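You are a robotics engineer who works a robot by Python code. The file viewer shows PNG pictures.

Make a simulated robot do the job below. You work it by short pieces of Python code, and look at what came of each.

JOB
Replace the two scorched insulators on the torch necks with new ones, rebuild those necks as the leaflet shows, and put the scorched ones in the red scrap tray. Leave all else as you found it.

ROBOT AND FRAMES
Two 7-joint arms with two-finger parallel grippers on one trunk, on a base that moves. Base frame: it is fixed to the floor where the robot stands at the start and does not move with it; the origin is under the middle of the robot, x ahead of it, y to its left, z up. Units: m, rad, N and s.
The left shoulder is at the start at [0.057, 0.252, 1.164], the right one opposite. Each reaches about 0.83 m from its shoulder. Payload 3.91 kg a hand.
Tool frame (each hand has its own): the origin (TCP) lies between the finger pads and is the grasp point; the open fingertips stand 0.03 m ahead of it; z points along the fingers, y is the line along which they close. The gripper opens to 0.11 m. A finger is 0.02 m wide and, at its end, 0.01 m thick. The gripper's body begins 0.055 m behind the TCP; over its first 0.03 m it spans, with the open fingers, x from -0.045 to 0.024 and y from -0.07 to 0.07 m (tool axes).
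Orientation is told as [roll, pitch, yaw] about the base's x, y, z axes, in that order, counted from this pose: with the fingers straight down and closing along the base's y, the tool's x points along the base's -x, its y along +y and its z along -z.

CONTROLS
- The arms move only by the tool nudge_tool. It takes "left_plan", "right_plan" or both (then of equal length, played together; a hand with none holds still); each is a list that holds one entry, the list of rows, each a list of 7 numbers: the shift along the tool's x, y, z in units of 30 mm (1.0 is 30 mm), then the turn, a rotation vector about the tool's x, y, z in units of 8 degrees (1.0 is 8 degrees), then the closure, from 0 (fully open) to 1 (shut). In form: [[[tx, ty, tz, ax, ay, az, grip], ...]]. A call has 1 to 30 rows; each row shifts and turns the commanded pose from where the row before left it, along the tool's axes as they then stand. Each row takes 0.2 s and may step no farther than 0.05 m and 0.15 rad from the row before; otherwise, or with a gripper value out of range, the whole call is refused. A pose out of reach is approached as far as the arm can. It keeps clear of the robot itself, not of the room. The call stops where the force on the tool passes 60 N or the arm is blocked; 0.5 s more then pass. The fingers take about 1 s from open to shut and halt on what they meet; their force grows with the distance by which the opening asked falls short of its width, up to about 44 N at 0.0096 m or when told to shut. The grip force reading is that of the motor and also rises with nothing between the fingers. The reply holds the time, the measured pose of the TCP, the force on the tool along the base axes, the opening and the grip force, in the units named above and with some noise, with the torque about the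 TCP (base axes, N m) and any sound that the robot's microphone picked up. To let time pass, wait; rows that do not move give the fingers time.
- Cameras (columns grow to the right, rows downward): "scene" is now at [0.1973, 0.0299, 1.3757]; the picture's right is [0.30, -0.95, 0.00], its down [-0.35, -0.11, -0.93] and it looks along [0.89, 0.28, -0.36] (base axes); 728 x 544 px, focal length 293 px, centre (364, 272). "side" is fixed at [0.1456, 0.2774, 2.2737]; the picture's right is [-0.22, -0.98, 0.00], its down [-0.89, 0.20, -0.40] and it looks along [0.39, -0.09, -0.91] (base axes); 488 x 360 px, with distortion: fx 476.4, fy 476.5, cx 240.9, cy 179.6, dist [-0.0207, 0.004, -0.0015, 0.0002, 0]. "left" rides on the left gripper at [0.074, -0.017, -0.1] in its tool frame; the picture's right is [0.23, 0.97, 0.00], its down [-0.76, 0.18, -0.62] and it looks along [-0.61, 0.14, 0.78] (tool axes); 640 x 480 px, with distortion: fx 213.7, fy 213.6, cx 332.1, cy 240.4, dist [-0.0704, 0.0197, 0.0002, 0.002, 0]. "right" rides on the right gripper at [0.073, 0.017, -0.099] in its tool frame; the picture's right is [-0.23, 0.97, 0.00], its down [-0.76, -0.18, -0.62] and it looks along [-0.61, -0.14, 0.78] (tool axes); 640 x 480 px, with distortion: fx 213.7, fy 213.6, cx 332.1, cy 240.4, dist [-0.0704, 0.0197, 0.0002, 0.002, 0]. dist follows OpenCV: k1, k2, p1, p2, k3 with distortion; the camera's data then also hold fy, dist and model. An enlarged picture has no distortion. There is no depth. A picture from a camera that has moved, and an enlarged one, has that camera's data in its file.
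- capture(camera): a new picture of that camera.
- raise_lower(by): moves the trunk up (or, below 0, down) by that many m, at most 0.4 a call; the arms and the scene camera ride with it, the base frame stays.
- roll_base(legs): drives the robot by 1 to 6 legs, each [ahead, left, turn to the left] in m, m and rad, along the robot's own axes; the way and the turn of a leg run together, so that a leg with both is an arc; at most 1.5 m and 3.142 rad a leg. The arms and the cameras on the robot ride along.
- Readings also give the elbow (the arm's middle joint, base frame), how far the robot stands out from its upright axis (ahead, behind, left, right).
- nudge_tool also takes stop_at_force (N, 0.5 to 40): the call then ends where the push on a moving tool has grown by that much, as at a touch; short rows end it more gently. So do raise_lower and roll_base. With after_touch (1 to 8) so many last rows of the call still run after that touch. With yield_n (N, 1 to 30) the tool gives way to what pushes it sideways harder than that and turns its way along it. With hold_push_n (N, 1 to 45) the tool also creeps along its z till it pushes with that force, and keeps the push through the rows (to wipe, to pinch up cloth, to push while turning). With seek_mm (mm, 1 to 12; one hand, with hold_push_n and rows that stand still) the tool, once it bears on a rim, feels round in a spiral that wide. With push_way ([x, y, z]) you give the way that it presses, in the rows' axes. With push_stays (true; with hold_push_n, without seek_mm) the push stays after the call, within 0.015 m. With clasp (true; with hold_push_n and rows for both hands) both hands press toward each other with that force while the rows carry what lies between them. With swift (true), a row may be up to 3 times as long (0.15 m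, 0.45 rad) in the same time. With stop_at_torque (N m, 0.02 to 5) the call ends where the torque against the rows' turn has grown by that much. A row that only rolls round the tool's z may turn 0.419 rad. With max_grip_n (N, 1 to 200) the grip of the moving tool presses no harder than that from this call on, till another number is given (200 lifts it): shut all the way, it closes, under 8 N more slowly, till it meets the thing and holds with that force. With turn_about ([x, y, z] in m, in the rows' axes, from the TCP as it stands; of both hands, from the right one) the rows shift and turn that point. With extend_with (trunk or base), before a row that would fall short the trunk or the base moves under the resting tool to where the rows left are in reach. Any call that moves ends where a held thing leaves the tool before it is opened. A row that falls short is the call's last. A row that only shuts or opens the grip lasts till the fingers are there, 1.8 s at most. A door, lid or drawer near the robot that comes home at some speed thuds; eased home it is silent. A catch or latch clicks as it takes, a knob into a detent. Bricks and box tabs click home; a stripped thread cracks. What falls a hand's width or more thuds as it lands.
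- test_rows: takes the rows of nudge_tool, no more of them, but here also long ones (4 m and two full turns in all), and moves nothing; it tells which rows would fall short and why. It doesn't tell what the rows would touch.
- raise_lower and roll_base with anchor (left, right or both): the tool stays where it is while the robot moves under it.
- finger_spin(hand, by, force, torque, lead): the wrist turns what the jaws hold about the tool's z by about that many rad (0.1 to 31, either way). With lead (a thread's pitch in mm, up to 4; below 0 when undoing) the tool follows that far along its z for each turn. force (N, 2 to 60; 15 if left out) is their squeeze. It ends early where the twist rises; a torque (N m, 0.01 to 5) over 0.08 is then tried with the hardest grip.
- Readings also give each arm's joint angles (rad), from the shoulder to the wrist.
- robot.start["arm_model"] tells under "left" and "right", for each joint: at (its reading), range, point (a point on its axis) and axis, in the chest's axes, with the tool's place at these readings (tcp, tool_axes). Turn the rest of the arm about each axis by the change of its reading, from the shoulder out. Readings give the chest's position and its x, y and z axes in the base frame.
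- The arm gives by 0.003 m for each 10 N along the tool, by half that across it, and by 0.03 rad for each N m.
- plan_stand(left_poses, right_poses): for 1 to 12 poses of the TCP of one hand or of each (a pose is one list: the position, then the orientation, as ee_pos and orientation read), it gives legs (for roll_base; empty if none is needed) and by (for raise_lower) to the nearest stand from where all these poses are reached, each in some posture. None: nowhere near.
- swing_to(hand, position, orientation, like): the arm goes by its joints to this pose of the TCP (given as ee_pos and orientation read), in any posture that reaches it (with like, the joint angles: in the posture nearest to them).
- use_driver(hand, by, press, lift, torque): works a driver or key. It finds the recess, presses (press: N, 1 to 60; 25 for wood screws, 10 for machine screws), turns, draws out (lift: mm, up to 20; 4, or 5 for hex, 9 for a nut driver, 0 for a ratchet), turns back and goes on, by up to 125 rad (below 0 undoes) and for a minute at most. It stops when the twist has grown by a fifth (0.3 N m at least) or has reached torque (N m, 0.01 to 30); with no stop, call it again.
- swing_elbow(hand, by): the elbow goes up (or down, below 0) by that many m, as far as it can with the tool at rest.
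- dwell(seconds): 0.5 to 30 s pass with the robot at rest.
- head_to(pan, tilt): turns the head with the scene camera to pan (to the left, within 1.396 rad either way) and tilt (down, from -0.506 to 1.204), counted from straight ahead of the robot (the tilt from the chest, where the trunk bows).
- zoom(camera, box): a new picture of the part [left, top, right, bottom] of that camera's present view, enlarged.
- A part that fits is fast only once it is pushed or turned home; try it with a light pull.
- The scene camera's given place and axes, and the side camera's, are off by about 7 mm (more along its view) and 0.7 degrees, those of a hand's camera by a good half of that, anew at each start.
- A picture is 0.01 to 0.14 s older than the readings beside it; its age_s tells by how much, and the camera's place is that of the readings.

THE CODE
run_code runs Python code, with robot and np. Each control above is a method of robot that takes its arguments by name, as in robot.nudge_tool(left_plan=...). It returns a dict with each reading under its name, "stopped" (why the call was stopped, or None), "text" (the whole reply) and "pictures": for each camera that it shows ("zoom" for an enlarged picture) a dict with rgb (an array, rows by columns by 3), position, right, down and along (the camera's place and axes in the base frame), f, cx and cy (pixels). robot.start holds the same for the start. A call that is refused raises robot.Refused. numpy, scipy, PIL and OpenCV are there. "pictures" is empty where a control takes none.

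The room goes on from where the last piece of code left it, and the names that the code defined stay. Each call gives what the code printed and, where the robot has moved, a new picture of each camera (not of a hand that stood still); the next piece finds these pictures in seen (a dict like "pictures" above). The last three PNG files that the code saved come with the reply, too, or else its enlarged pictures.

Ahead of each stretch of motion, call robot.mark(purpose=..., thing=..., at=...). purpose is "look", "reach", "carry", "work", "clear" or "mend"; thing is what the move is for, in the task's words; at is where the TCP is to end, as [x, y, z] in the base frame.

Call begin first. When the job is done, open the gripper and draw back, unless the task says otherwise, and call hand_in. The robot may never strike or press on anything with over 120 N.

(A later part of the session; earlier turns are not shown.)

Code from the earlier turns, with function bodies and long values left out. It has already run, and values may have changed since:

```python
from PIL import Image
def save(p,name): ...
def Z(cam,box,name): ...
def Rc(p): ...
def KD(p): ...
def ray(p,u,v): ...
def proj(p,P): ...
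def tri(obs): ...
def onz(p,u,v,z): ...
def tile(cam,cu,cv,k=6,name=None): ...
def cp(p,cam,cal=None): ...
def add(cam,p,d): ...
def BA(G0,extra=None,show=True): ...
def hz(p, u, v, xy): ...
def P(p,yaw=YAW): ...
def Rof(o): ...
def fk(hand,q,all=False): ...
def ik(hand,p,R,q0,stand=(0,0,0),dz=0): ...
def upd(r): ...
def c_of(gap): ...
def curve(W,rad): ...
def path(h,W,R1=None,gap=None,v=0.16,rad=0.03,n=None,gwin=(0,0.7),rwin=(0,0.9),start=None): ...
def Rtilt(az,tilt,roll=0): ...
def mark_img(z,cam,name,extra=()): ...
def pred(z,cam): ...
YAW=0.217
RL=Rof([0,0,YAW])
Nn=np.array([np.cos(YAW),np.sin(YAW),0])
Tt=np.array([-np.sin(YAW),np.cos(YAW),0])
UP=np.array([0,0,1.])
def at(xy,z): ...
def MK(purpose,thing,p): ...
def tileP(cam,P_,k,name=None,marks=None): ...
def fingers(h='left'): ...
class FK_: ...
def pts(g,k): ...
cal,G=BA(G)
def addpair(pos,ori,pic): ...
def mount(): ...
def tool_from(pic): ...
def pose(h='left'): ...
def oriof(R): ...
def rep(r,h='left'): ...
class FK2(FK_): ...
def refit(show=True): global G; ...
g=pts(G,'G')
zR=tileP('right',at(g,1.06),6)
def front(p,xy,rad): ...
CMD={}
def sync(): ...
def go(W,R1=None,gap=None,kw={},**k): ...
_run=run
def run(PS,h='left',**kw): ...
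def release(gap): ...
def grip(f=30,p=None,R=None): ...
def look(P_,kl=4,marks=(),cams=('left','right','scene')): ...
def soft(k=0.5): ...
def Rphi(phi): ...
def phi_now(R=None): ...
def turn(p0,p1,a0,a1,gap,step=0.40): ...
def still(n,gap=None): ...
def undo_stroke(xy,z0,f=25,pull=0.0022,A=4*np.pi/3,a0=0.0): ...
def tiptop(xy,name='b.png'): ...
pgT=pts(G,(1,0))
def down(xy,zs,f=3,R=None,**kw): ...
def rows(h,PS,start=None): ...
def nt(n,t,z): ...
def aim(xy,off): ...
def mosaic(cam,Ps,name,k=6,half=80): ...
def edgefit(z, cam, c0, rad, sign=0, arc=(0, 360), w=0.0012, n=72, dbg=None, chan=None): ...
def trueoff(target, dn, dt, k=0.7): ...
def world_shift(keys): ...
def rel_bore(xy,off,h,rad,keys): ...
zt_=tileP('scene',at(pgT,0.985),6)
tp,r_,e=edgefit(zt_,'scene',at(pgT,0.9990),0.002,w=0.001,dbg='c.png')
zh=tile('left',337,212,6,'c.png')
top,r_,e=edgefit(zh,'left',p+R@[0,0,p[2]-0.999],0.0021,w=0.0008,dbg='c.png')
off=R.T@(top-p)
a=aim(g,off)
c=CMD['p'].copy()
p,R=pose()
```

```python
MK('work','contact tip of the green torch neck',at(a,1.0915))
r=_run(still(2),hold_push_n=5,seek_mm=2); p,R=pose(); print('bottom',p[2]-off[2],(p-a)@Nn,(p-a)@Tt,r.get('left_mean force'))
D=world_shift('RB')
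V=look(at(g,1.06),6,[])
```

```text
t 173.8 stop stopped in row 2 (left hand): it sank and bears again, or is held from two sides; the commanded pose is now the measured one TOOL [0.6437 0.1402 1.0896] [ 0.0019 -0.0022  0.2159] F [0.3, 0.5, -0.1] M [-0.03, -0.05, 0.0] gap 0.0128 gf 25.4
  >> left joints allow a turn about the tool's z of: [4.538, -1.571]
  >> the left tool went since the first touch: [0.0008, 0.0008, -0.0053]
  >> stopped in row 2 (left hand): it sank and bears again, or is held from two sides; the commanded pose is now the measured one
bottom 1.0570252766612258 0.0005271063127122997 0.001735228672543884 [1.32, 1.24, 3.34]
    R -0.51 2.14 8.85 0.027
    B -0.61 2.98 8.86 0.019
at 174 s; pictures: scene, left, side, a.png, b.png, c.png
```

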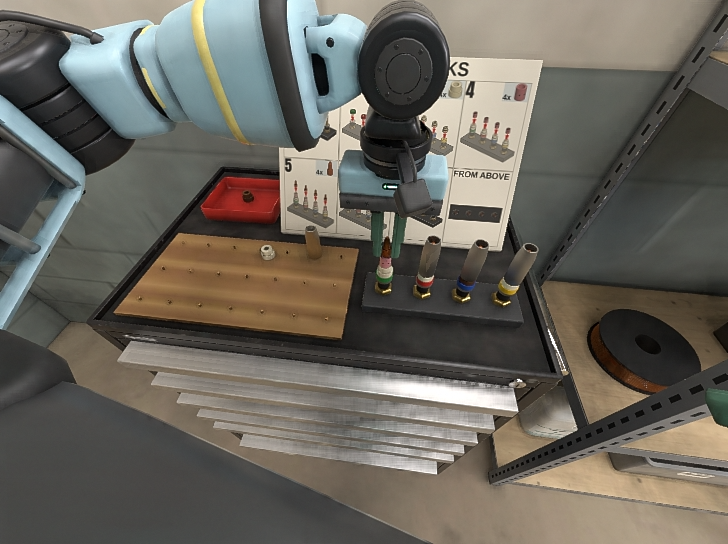

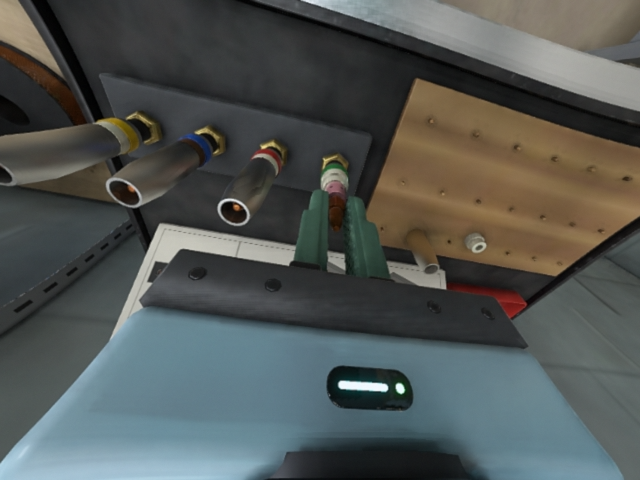

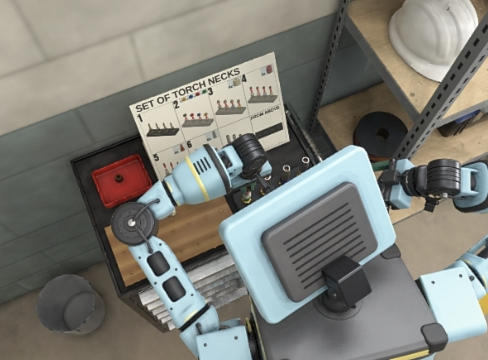

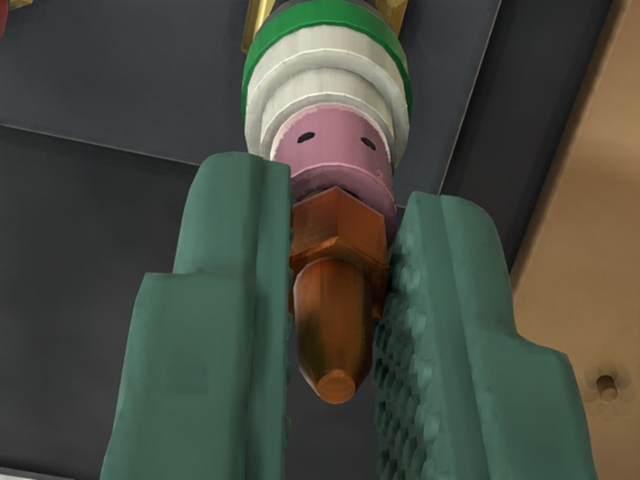

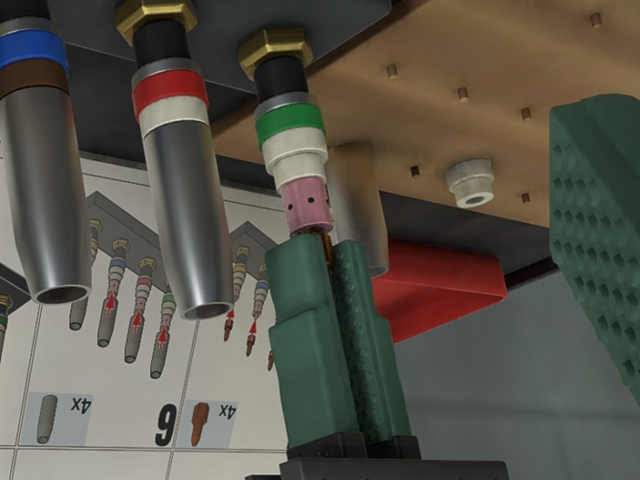

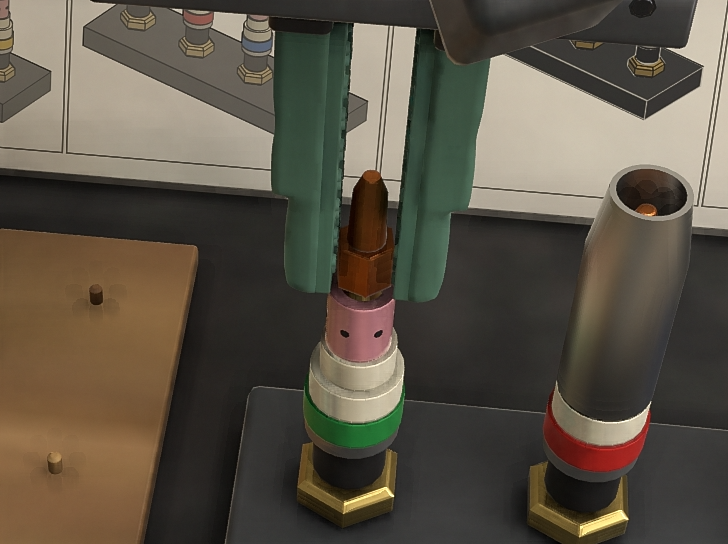

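```python
CMD['p']=at(a,1.0914); CMD['R']=RL
def tipz(xy):
    z=tileP('scene',at(xy,1.07),6); q=cp(z,'scene'); im=np.asarray(z['rgb']).astype(float)
    zs=np.arange(1.100,1.075,-0.0001); uv=proj(q,np.array([at(xy,k) for k in zs]))
    sc=[]
    for u,v in uv:
        w=im[int(v),int(u)-8:int(u)+9]; sc.append(np.max((w[:,0]-w[:,2])/(w[:,0]+20)))
    sc=np.array(sc); j=np.argmax(sc>0.5); return zs[j]
def do_stroke(xy,A=4*np.pi/3,push=0.0012,step=0.40,tq=0.15,f=25):
    c=CMD['p'].copy(); adv=A/2/np.pi*0.001
    PS=turn(c-UP*push,c-UP*(push+adv),0,A,0.0,step)
    r=_run(PS,stop_at_torque=tq,max_grip_n=f); return r,c[2]-adv
def wind_back(xy,z,A=4*np.pi/3,f=25):
    PS=[(CMD['p'],CMD['R'],0.0215)]+turn(CMD['p'],at(xy,z),A,0,0.0215)+[(at(xy,z),RL,0.0)]
    return _run(PS,max_grip_n=f)
print('tip top',tipz(g))
r,zn=do_stroke(a)
if not r['stopped']:
    r=wind_back(a,zn); print('tip top',tipz(g))
V=look(at(g,1.06),6,[],cams=('left','scene'))
```

```text
tip top 1.091000000000001
t 176.6 stop None TOOL [0.6435 0.1396 1.0887] [-0.0044  0.0013  2.3054] F [0.5, 0.8, 5.4] M [0.02, 0.02, -0.01] gap 0.0129 gf 25.1
  >> left joints allow a turn about the tool's z of: [0.349, -5.76]
t 181.2 stop None TOOL [0.6443 0.1378 1.089 ] [ 0.0029 -0.0024  0.2124] F [0.6, 0.6, -0.3] M [-0.01, 0.01, -0.01] gap 0.0129 gf 25.2
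  >> left joints allow a turn about the tool's z of: [4.538, -1.571]
tip top 1.0903000000000012
at 181 s; pictures: scene, side, a.png, b.png
```

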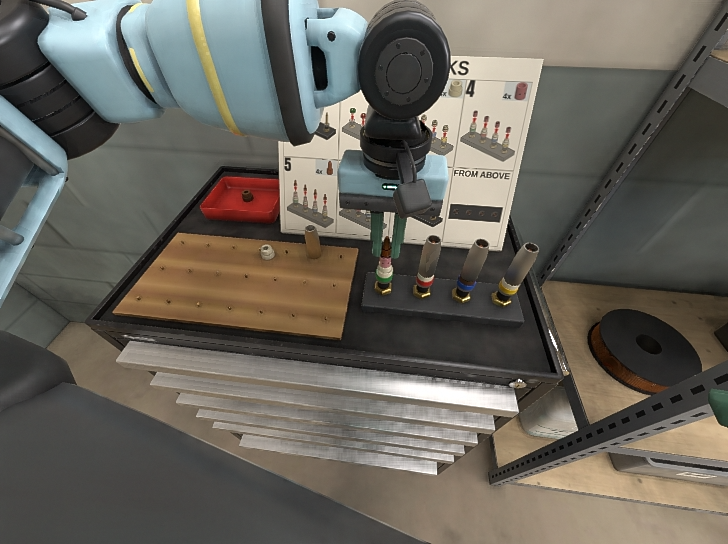

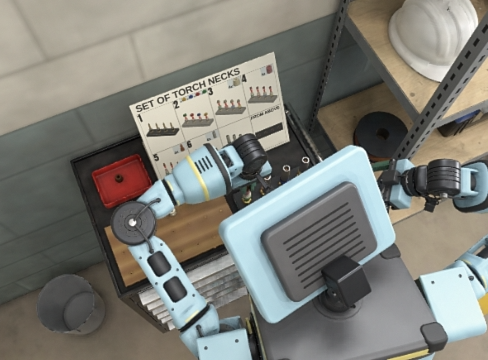

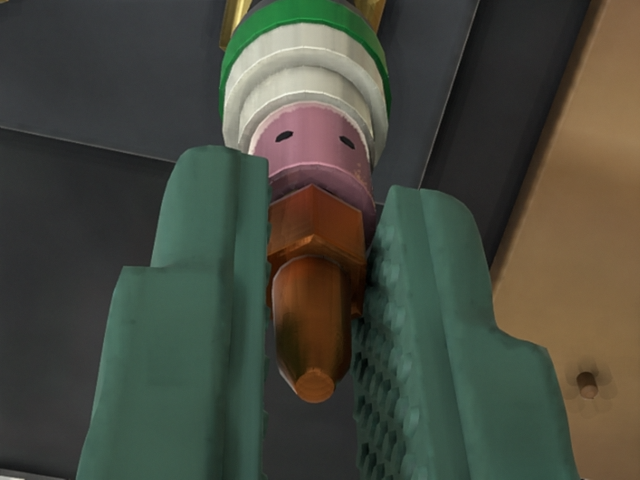

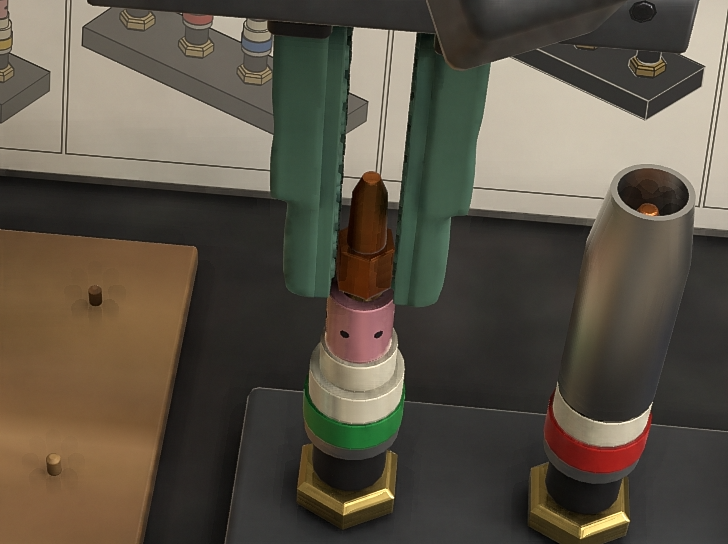

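```python
def do_stroke(xy,A=4*np.pi/3,push=0.0005,step=0.40,tq=0.15,f=25):
    c=CMD['p'].copy(); adv=A/2/np.pi*0.0008
    PS=turn(c-UP*push,c-UP*(push+adv),0,A,0.0,step)
    r=_run(PS,stop_at_torque=tq,max_grip_n=f); return r,c[2]-adv
for i in range(2):
    r,zn=do_stroke(a)
    if r['stopped']: break
    r=wind_back(a,zn); print('tip top',tipz(g))
V=look(at(g,1.06),6,[],cams=('left','scene'))
```

```text
t 184.0 stop None TOOL [0.6426 0.139  1.0895] [-0.0028  0.0023  2.3053] F [1.5, 0.3, -0.2] M [-0.02, 0.03, 0.02] gap 0.0129 gf 25.4
  >> left joints allow a turn about the tool's z of: [0.349, -5.76]
t 188.0 stop None TOOL [0.6442 0.1386 1.0894] [ 0.0038 -0.0022  0.2145] F [0.1, 0.0, 0.1] M [0.02, 0.02, 0.0] gap 0.0122 gf 22.8
  >> left joints allow a turn about the tool's z of: [4.538, -1.571]
tip top 1.0897000000000012
t 190.9 stop None TOOL [0.6434 0.1399 1.088 ] [-0.0025 -0.      2.3059] F [-1.9, 2.9, 2.3] M [0.03, -0.04, 0.01] gap 0.012 gf 22.8
  >> left joints allow a turn about the tool's z of: [0.349, -5.76]
t 195.3 stop None TOOL [0.6437 0.1386 1.0876] [ 0.0034 -0.0027  0.2186] F [0.5, -0.1, 0.2] M [0.01, 0.04, -0.01] gap 0.0131 gf 21.7
  >> left joints allow a turn about the tool's z of: [4.538, -1.571]
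tip top 1.0893000000000013
at 195 s; pictures: scene, side, a.png, b.png
```

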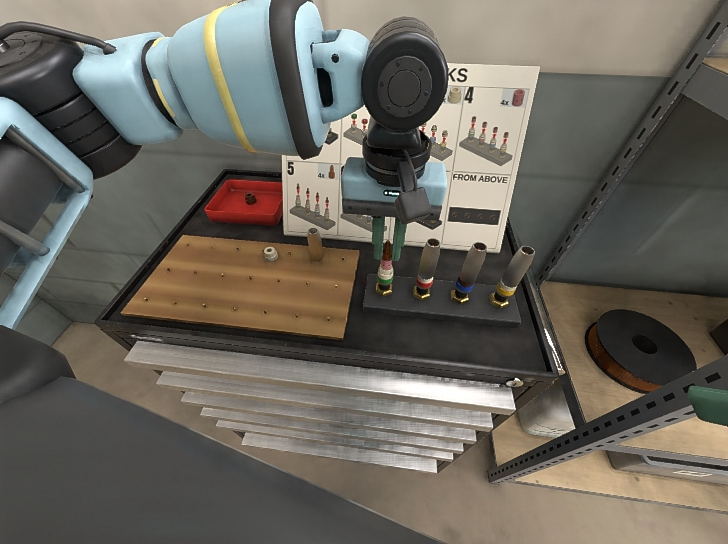

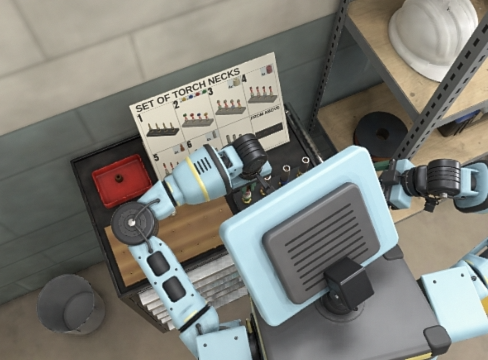

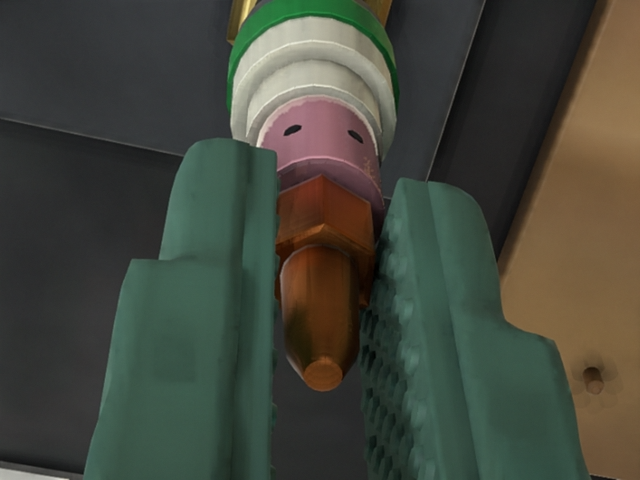

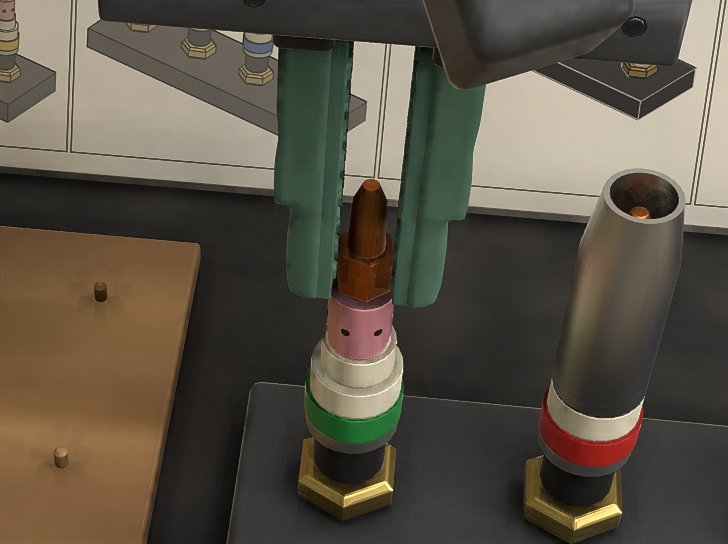

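```python
for i in range(3):
    r,zn=do_stroke(a,step=0.40 if i==0 else 0.25,tq=0.12,f=35)
    if r['stopped']: break
    r=wind_back(a,zn,f=35); print('tip top',tipz(g))
V=look(at(g,1.06),6,[],cams=('left','scene'))
```

```text
t 198.1 stop None TOOL [0.6428 0.139  1.0876] [0.0012 0.0002 2.306 ] F [3.1, 1.4, 3.3] M [-0.01, 0.0, 0.02] gap 0.0127 gf 44.2
  >> left joints allow a turn about the tool's z of: [0.349, -5.76]
t 202.4 stop None TOOL [0.6435 0.1385 1.0879] [ 0.0044 -0.0007  0.2138] F [0.7, -0.3, 0.2] M [0.0, -0.03, 0.0] gap 0.0127 gf 31.3
  >> left joints allow a turn about the tool's z of: [4.538, -1.571]
tip top 1.0889000000000013
t 206.4 stop None TOOL [0.6426 0.14   1.0876] [-0.0072  0.0005  2.3084] F [2.7, 0.4, 0.0] M [0.01, 0.05, 0.01] gap 0.0127 gf 31.7
  >> left joints allow a turn about the tool's z of: [0.349, -5.76]
t 210.3 stop None TOOL [0.6428 0.1382 1.0874] [ 0.005  -0.0039  0.2165] F [-0.8, 3.1, 0.7] M [-0.08, -0.04, 0.0] gap 0.012 gf 33.1
  >> left joints allow a turn about the tool's z of: [4.538, -1.571]
tip top 1.0883000000000014
t 215.7 stop stopped in row 17 (left hand): the torque grew by the amount asked; the commanded pose is now the measured one TOOL [0.6449 0.139  1.0866] [-0.0038  0.0056  2.725 ] F [0.2, 0.7, 1.1] M [-0.04, 0.03, -0.04] gap 0.012 gf 32.6
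  >> left joints allow a turn about the tool's z of: [0.698, -5.236]
  >> stopped in row 17 (left hand): the torque grew by the amount asked; the commanded pose is now the measured one
at 216 s; pictures: scene, left, side, a.png, b.png
```

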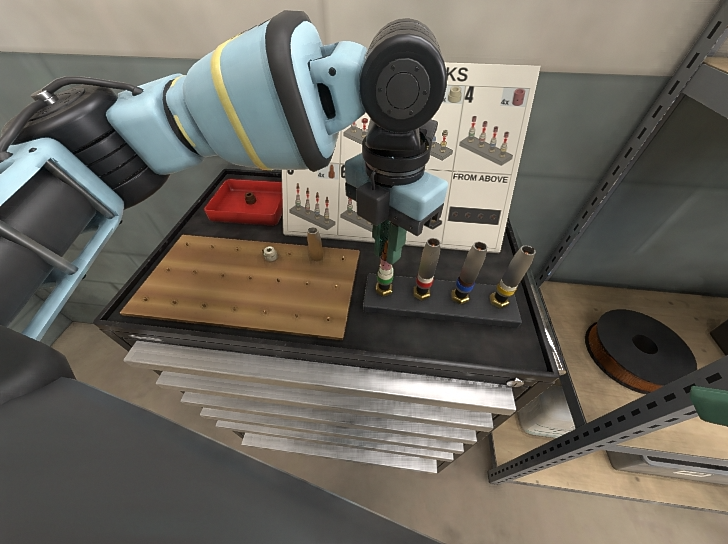

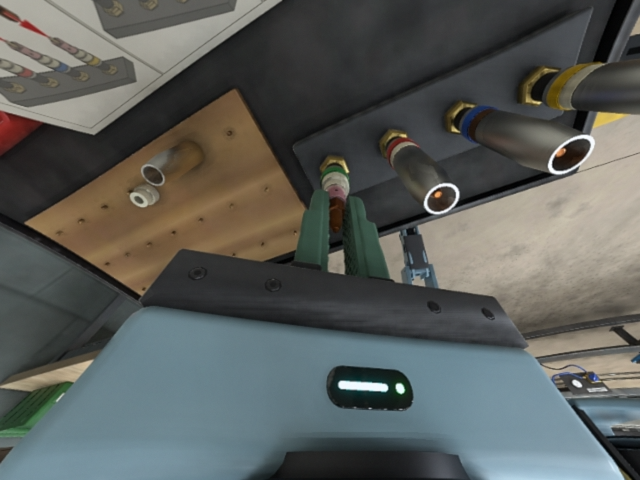

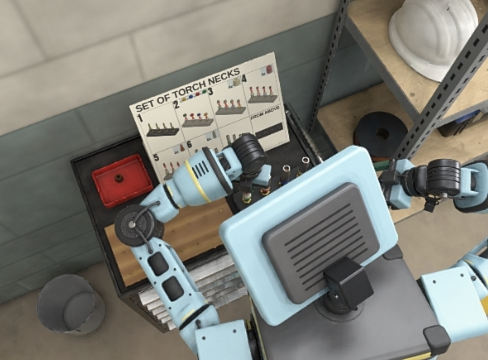

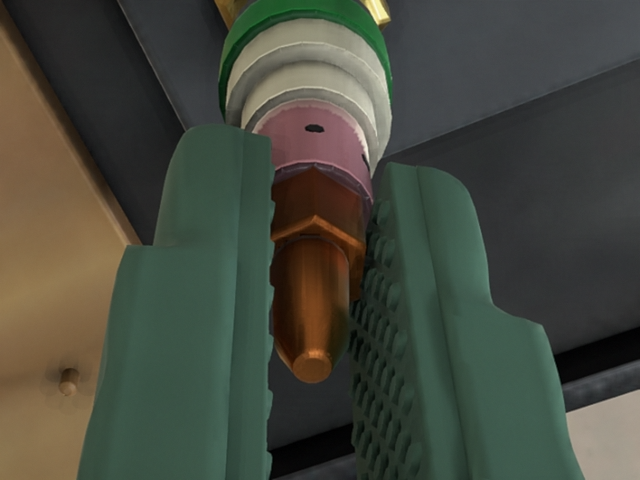

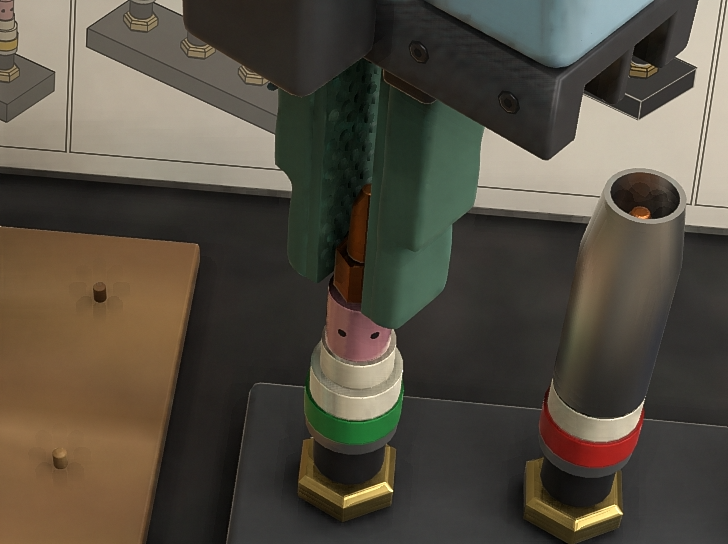

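```python
ph=3.775; CMD['p']=at(a,1.0872); CMD['R']=Rphi(ph)
PS=[(CMD['p'],Rphi(ph+0.04*i),0.0) for i in range(1,15)]
r=_run(PS,stop_at_torque=0.2,max_grip_n=44); p,R=pose(); ph2=phi_now(R)%(2*np.pi); print(ph2,ph2-ph)
V=look(at(g,1.06),6,[],cams=('left','scene'))
```

```text
t 220.0 stop None TOOL [0.6434 0.1393 1.0867] [-0.003   0.0059  2.1776] F [-0.1, -0.1, -0.3] M [0.03, -0.01, 0.05] gap 0.012 gf 32.1
  >> left joints allow a turn about the tool's z of: [0.175, -5.76]
4.322568888862539 0.5475688888625387
at 220 s; pictures: scene, left, side, a.png, b.png
```

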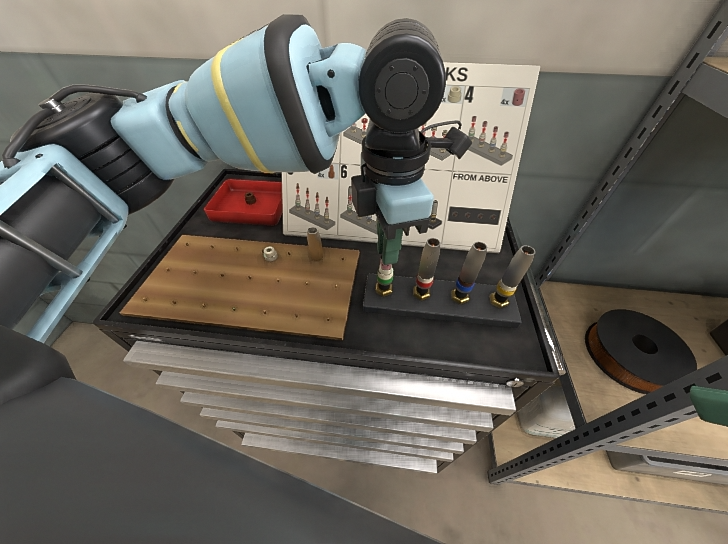

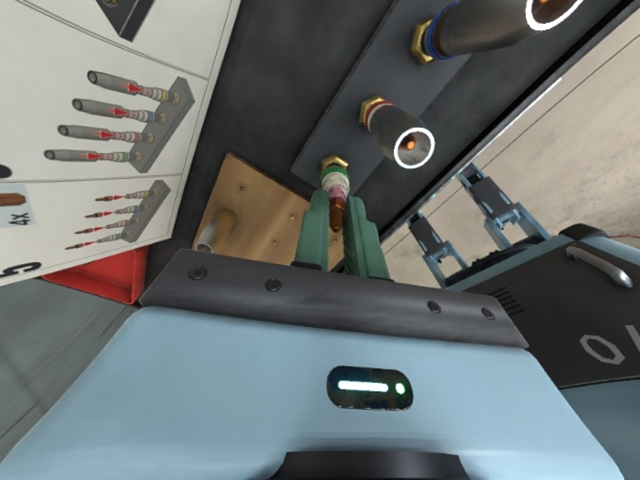

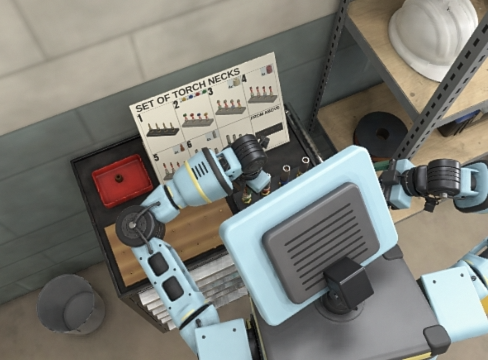

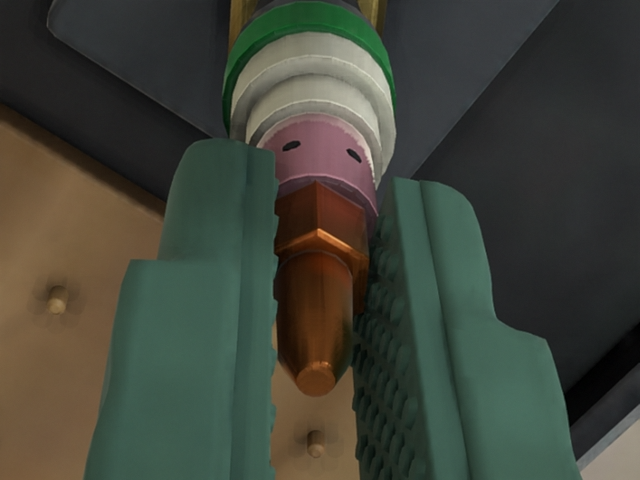

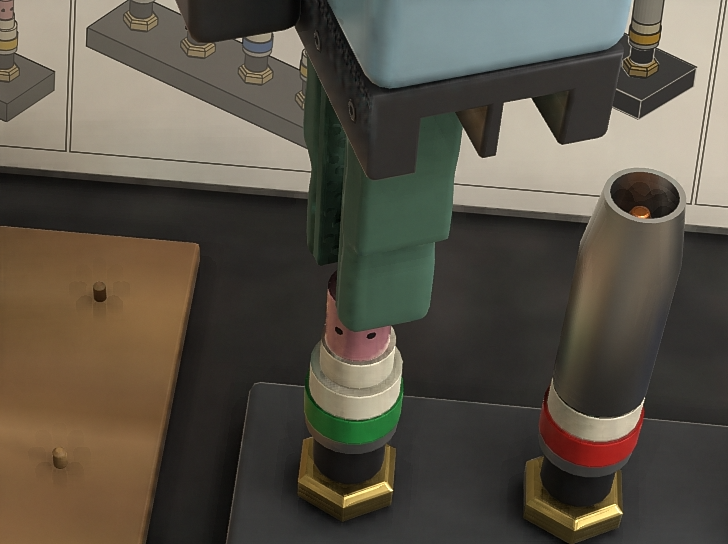

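```python
A=4*np.pi/3
ph=ph+0.56; zc=1.0872
PS=[(CMD['p'],CMD['R'],0.0215)]+turn(CMD['p'],at(a,zc),ph,ph-A,0.0215)+[(at(a,zc),Rphi(ph-A),0.0)]
r=_run(PS,max_grip_n=44); ph=ph-A; print('tip top',tipz(g))
PS=[(at(a,zc-0.0003),Rphi(ph+0.1*i),0.0) for i in range(1,31)]
r=_run(PS,stop_at_torque=0.16); p,R=pose(); ph2=phi_now(R)%(2*np.pi); print(ph2,ph2-ph)
V=look(at(g,1.06),6,[],cams=('left','scene'))
```

```text
t 224.3 stop None TOOL [0.6434 0.1387 1.0874] [ 0.0056 -0.0053  0.0795] F [0.8, 0.8, 2.5] M [0.08, 0.02, 0.06] gap 0.0126 gf 43.7
  >> left joints allow a turn about the tool's z of: [4.363, -2.094]
tip top 1.0878000000000014
t 226.9 stop stopped in row 7 (left hand): the torque grew by the amount asked; the commanded pose is now the measured one TOOL [0.6448 0.1384 1.0865] [ 0.0007 -0.0085 -0.4957] F [0.6, -1.0, -0.2] M [-0.01, -0.02, -0.04] gap 0.0119 gf 44.2
  >> left joints allow a turn about the tool's z of: [3.84, -2.269]
  >> stopped in row 7 (left hand): the torque grew by the amount asked; the commanded pose is now the measured one
0.7126649970007712 0.5664552017871618
at 227 s; pictures: scene, left, side, a.png, b.png
```

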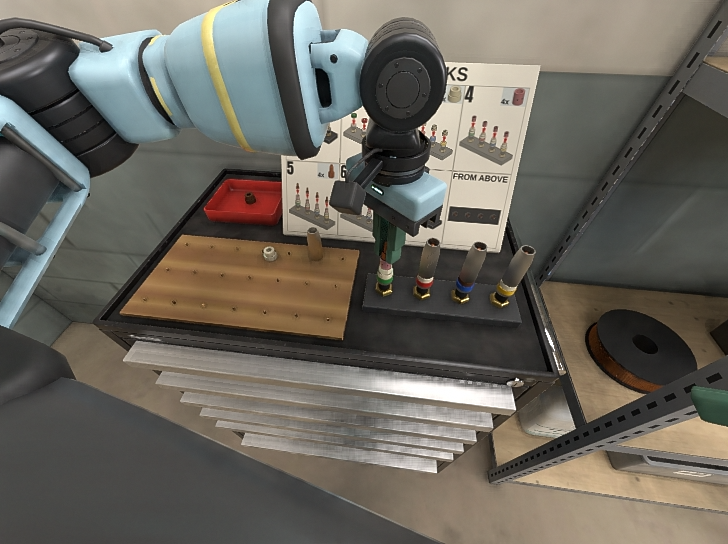

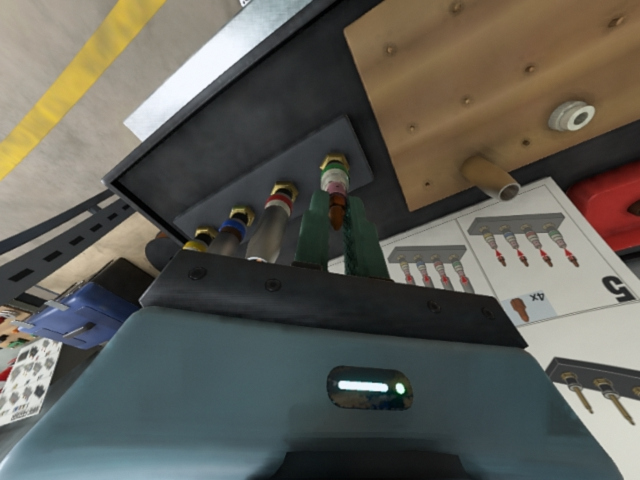

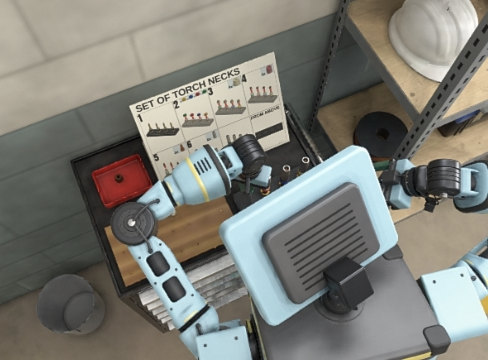

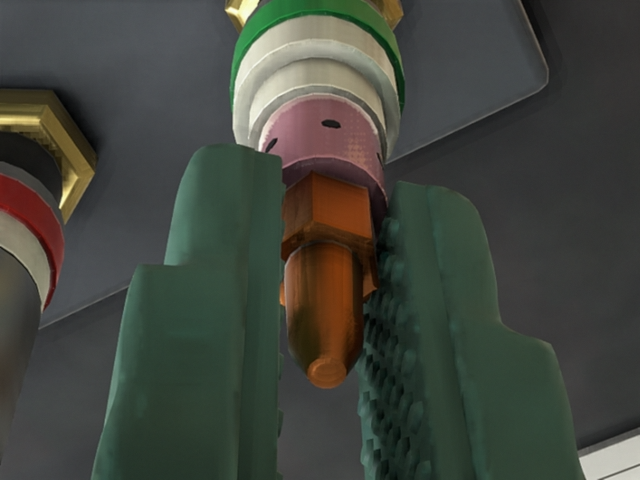

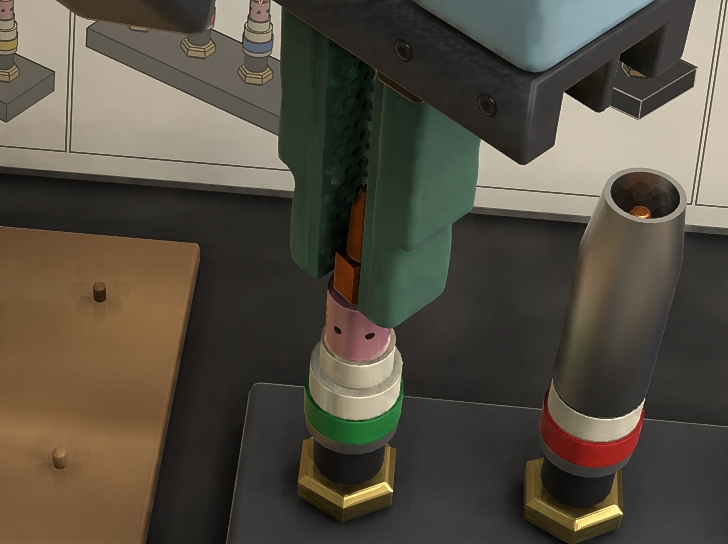

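```python
l_=cp(V['left'],'left')
def hexang(l_,uvs,z):
    Q=np.array([onz(l_,*uv,z) for uv in uvs]); d=Q[1]-Q[0]; return (np.degrees(np.arctan2(d[1],d[0])-YAW))%60,np.linalg.norm(d)
print(hexang(l_,[(313,173),(369,191)],1.0552))
ph=ph2; CMD['p']=at(a,1.0870); CMD['R']=Rphi(ph)
PS=[(CMD['p'],Rphi(ph+0.03*i),0.0) for i in range(1,9)]
r=_run(PS,stop_at_torque=0.25); p,R=pose(); ph2=phi_now(R)%(2*np.pi); print(ph2,ph2-ph)
V=look(at(g,1.06),6,[],cams=('left','scene'))
```

```text
(np.float64(42.47255873474437), np.float64(0.007004853468403472))
t 229.9 stop None TOOL [0.6443 0.1375 1.0871] [ 0.0011 -0.007  -0.72  ] F [0.0, -0.6, -0.3] M [-0.02, -0.04, 0.14] gap 0.0119 gf 44.3
  >> left joints allow a turn about the tool's z of: [3.491, -2.443]
0.9369581934483092 0.22429319644753798
at 230 s; pictures: scene, left, side, a.png, b.png
```

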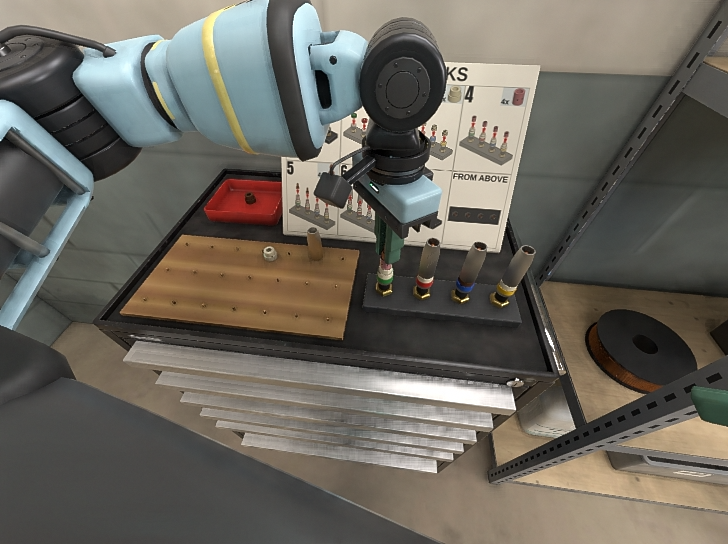

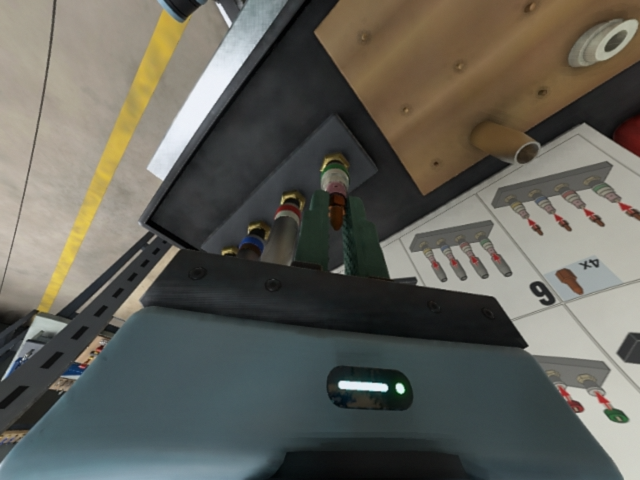

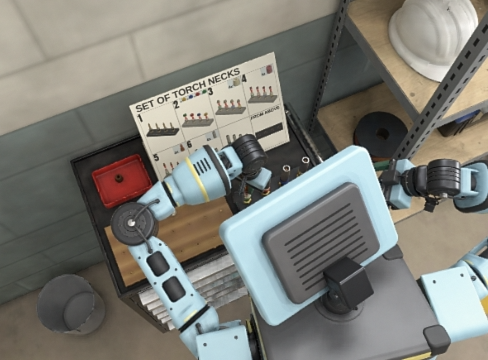

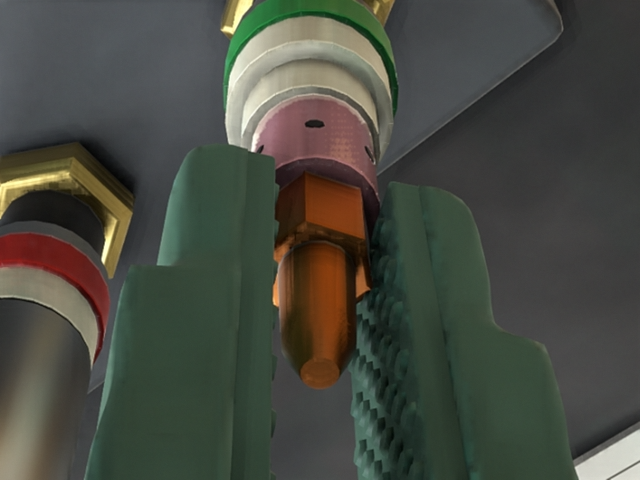

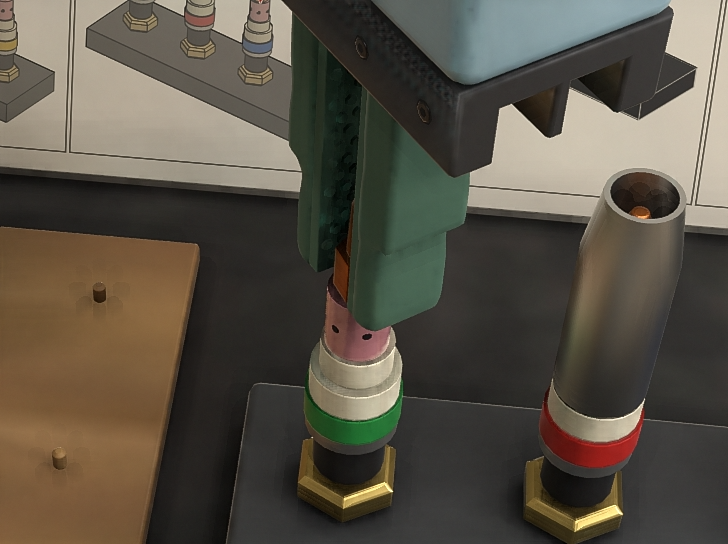

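```python
print(hexang(cp(V['left'],'left'),[(306,171),(361,189)],1.0552))
ph=ph+0.24
PS=[(CMD['p'],Rphi(ph+0.035*i),0.0) for i in range(1,11)]
r=_run(PS,stop_at_torque=0.12); p,R=pose(); ph2=phi_now(R)%(2*np.pi); print(ph2,ph2-ph)
V=look(at(g,1.06),6,[],cams=('left','scene'))
```

```text
(np.float64(29.317634398459703), np.float64(0.006914028559581697))
t 233.8 stop None TOOL [0.6443 0.1382 1.0877] [ 0.0035 -0.0083 -1.0771] F [-1.4, -1.2, 0.6] M [-0.01, -0.03, 0.18] gap 0.012 gf 44.4
  >> left joints allow a turn about the tool's z of: [3.142, -2.793]
1.2941458848470948 0.3414808878463236
at 234 s; pictures: scene, left, side, a.png, b.png
```

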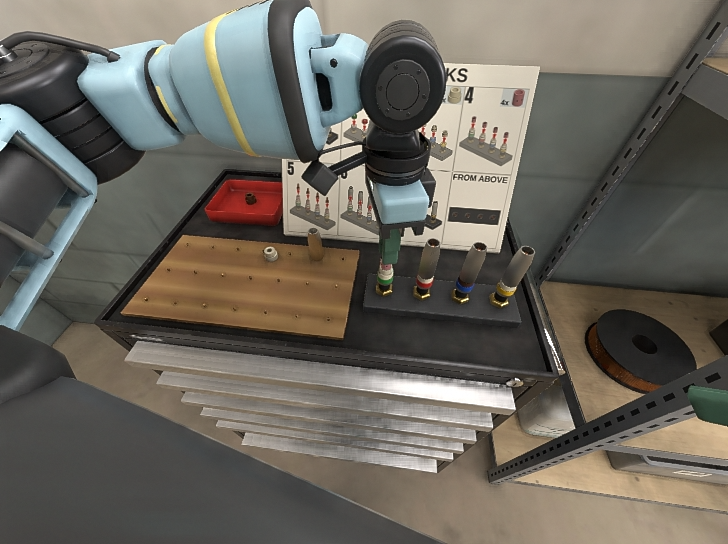

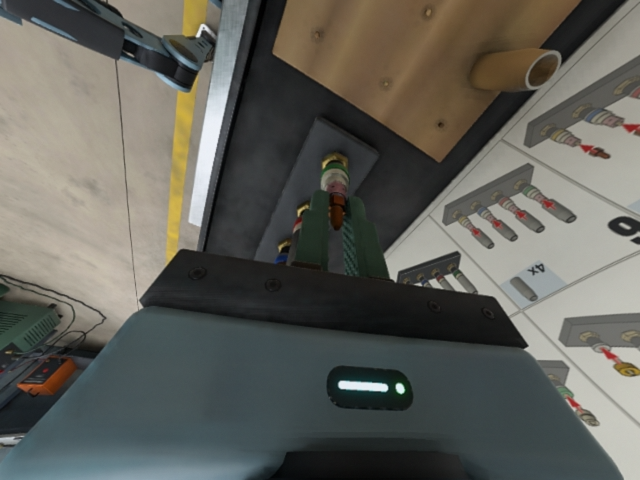

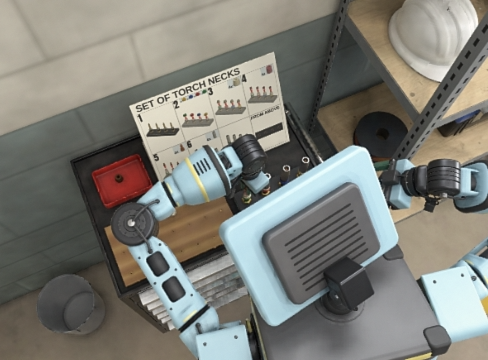

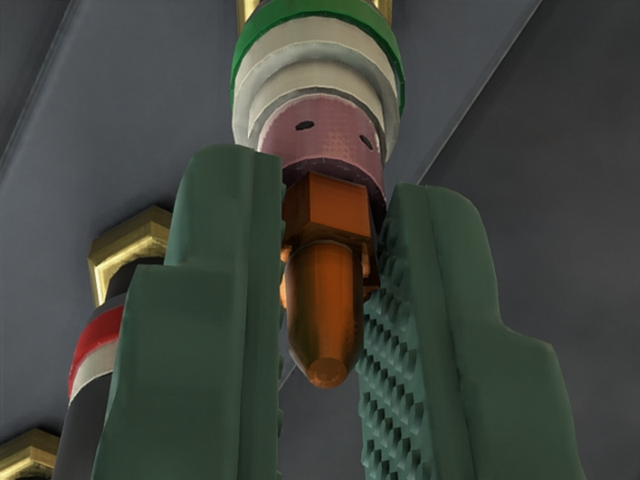

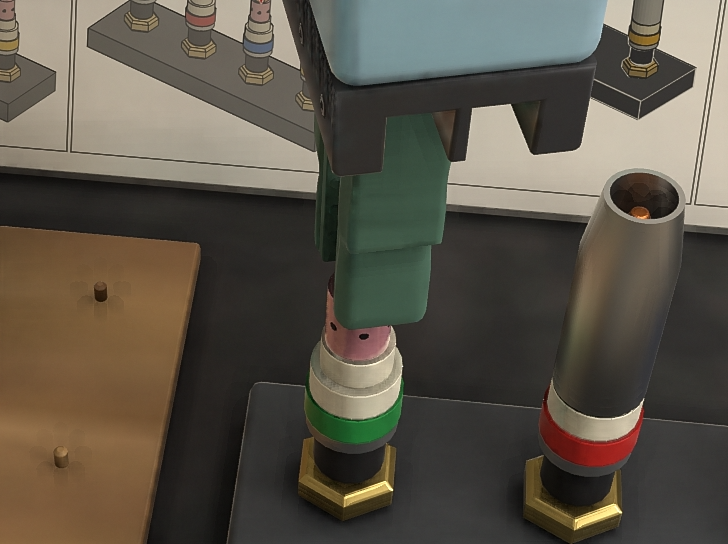

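```python
b=pts(G,'B')
MK('clear','contact tip on the green torch neck',at(g,1.14))
r=release(0.036)
MK('reach','nozzle of the blue torch neck',at(b,1.076))
c=CMD['p'].copy()
r=go([at(c,1.15),at(b,1.15),at(b,1.076)],RL,gap=0.038,rad=[0.022,0.022],v=0.12,rwin=(0.08,0.68)); soft(0.3)
p,R=pose()
zl_=tileP('left',b,6); c,r_,e=edgefit(zl_,'left',b,0.009,sign=-1,w=0.002,dbg='a.png'); print(R.T@(c-p),r_,e,r['left_joint angles'],r['left_elbow'])
print('G tip top',tipz(g)); z=tileP('scene',at(g,1.06),6,'b.png'); z=tileP('right',at(b,1.06),5,'c.png')
```

```text
t 234.3 stop None TOOL [0.6443 0.1381 1.0876] [ 0.0034 -0.0085 -1.0781] F [0.6, -0.4, -0.1] M [0.03, -0.05, 0.05] gap 0.0359 gf 0.1
  >> left joints allow a turn about the tool's z of: [3.142, -2.793]
t 239.3 stop None TOOL [0.6702 0.021  1.0766] [-0.005  -0.0047  0.2191] F [0.8, 0.7, -0.1] M [-0.01, 0.0, 0.02] gap 0.0371 gf 0.0
  >> left joints allow a turn about the tool's z of: [4.538, -1.571]
[ 0.0016  0.0002 -0.015 ] 0.008894787421281606 0.02123378668741644 [2.194, 0.14, -1.672, 1.447, 1.824, -1.534, 1.508] [0.5565, 0.3101, 1.2712]
G tip top 1.0878000000000014
at 239 s; pictures: scene, left, side, a.png, b.png, c.png
```

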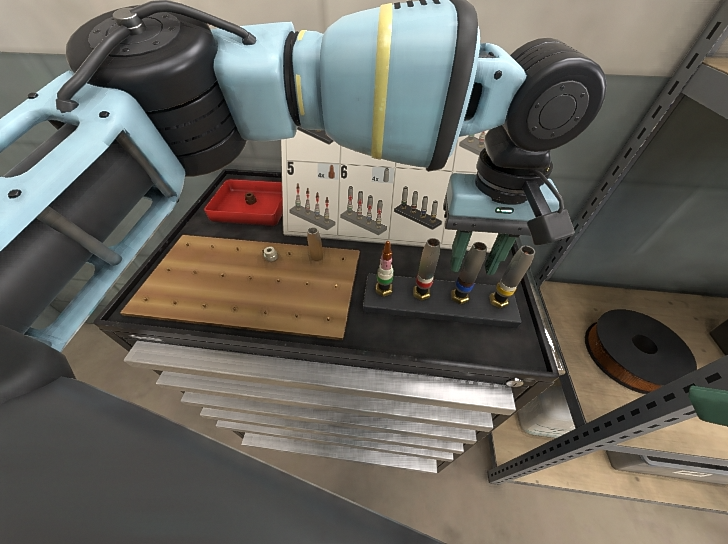

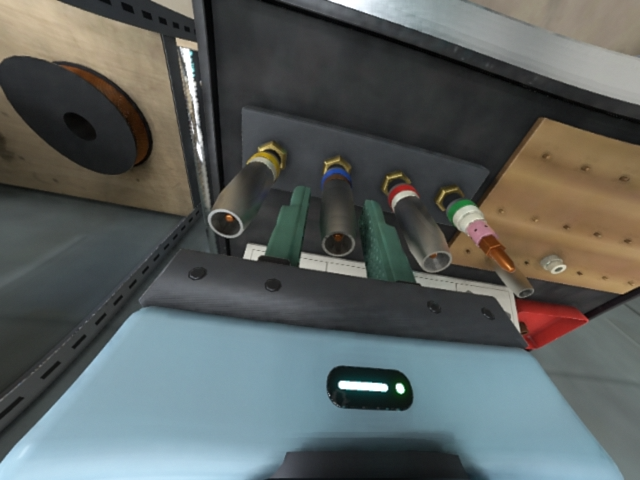

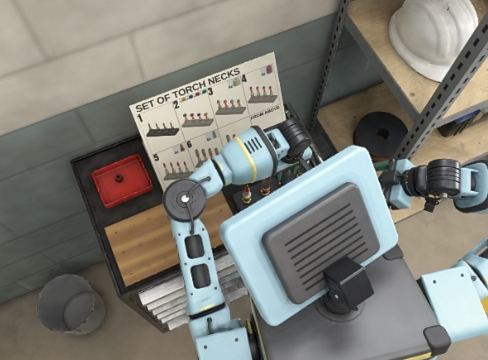

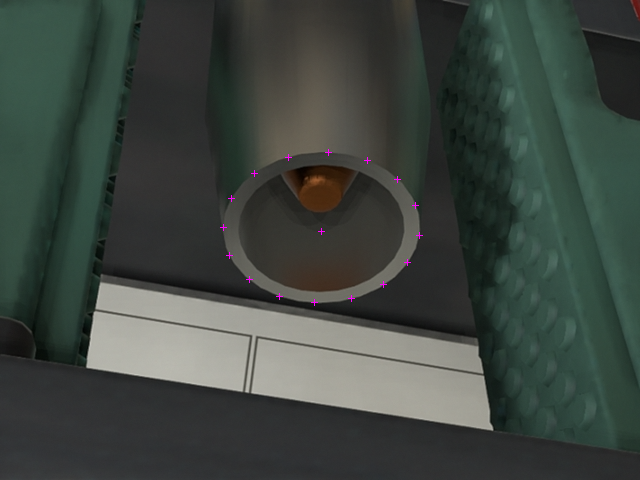

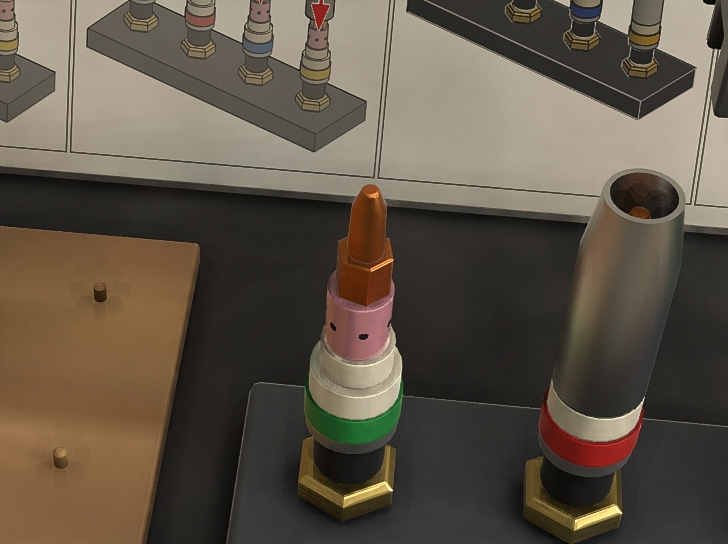

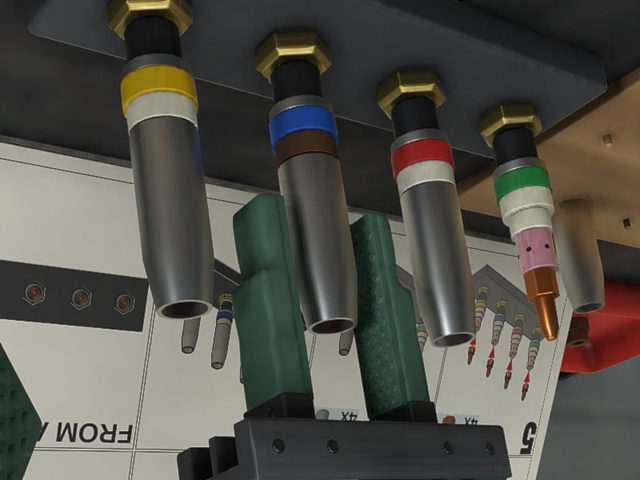

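```python
zR2=tileP('right',at(g,1.06),6); Image.fromarray(np.hstack([zR['rgb'][60:340,240:380],zR2['rgb'][60:340,240:380]]).astype(np.uint8)).resize((840,840),Image.BICUBIC).save('cmp.png')
r=grip(f=35,p=CMD['p']-Nn*0.001,R=RL); p,R=pose(); zg=p[2]; hN=zg-1.0287; print(hN)
pgM=pts(G,(1,1))
MK('work','nozzle of the blue torch neck',at(b,1.092))
c=CMD['p'].copy()
r=run([(c+UP*d,RL,0.0) for d in (0.004,0.009,0.015)],stop_at_force=25)
assert not r['stopped']
MK('carry','nozzle of the blue torch neck',at(pgM,0.9678+hN))
r=go([at(c,1.175),at(pgM,1.175),at(pgM,0.9678+hN+0.011)],RL,rad=[0.025,0.05],v=0.17); soft(0.3)
V=look(at(pgM,0.99),4,[pgM],cams=('right',));z=tileP('scene',at(b,1.06),6,'b.png'); print('B tip top',tipz(b),'G',tipz(g))
```

```text
t 240.2 stop None TOOL [0.6702 0.0221 1.0757] [-0.0034 -0.0037  0.2212] F [-1.0, 3.2, 0.8] M [0.01, 0.04, -0.05] gap 0.023 gf 31.2
  >> left joints allow a turn about the tool's z of: [4.538, -1.571]
0.047023900350220194
t 241.3 stop None TOOL [0.6699 0.0216 1.0912] [-0.0017 -0.0043  0.2206] F [0.8, 2.4, -2.7] M [0.13, 0.04, -0.02] gap 0.0229 gf 31.4
  >> left joints allow a turn about the tool's z of: [4.538, -1.571]
t 245.4 stop None TOOL [0.6246 0.2674 1.0253] [-0.0051 -0.0044  0.2194] F [-0.8, -0.1, -0.4] M [-0.02, 0.02, 0.0] gap 0.0229 gf 31.4
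  >> left joints allow a turn about the tool's z of: [4.363, -1.571]
  >> heard: pop
B tip top 1.0879000000000014 G 1.0879000000000014
at 245 s; pictures: scene, left, side, cmp.png, a.png, b.png
```

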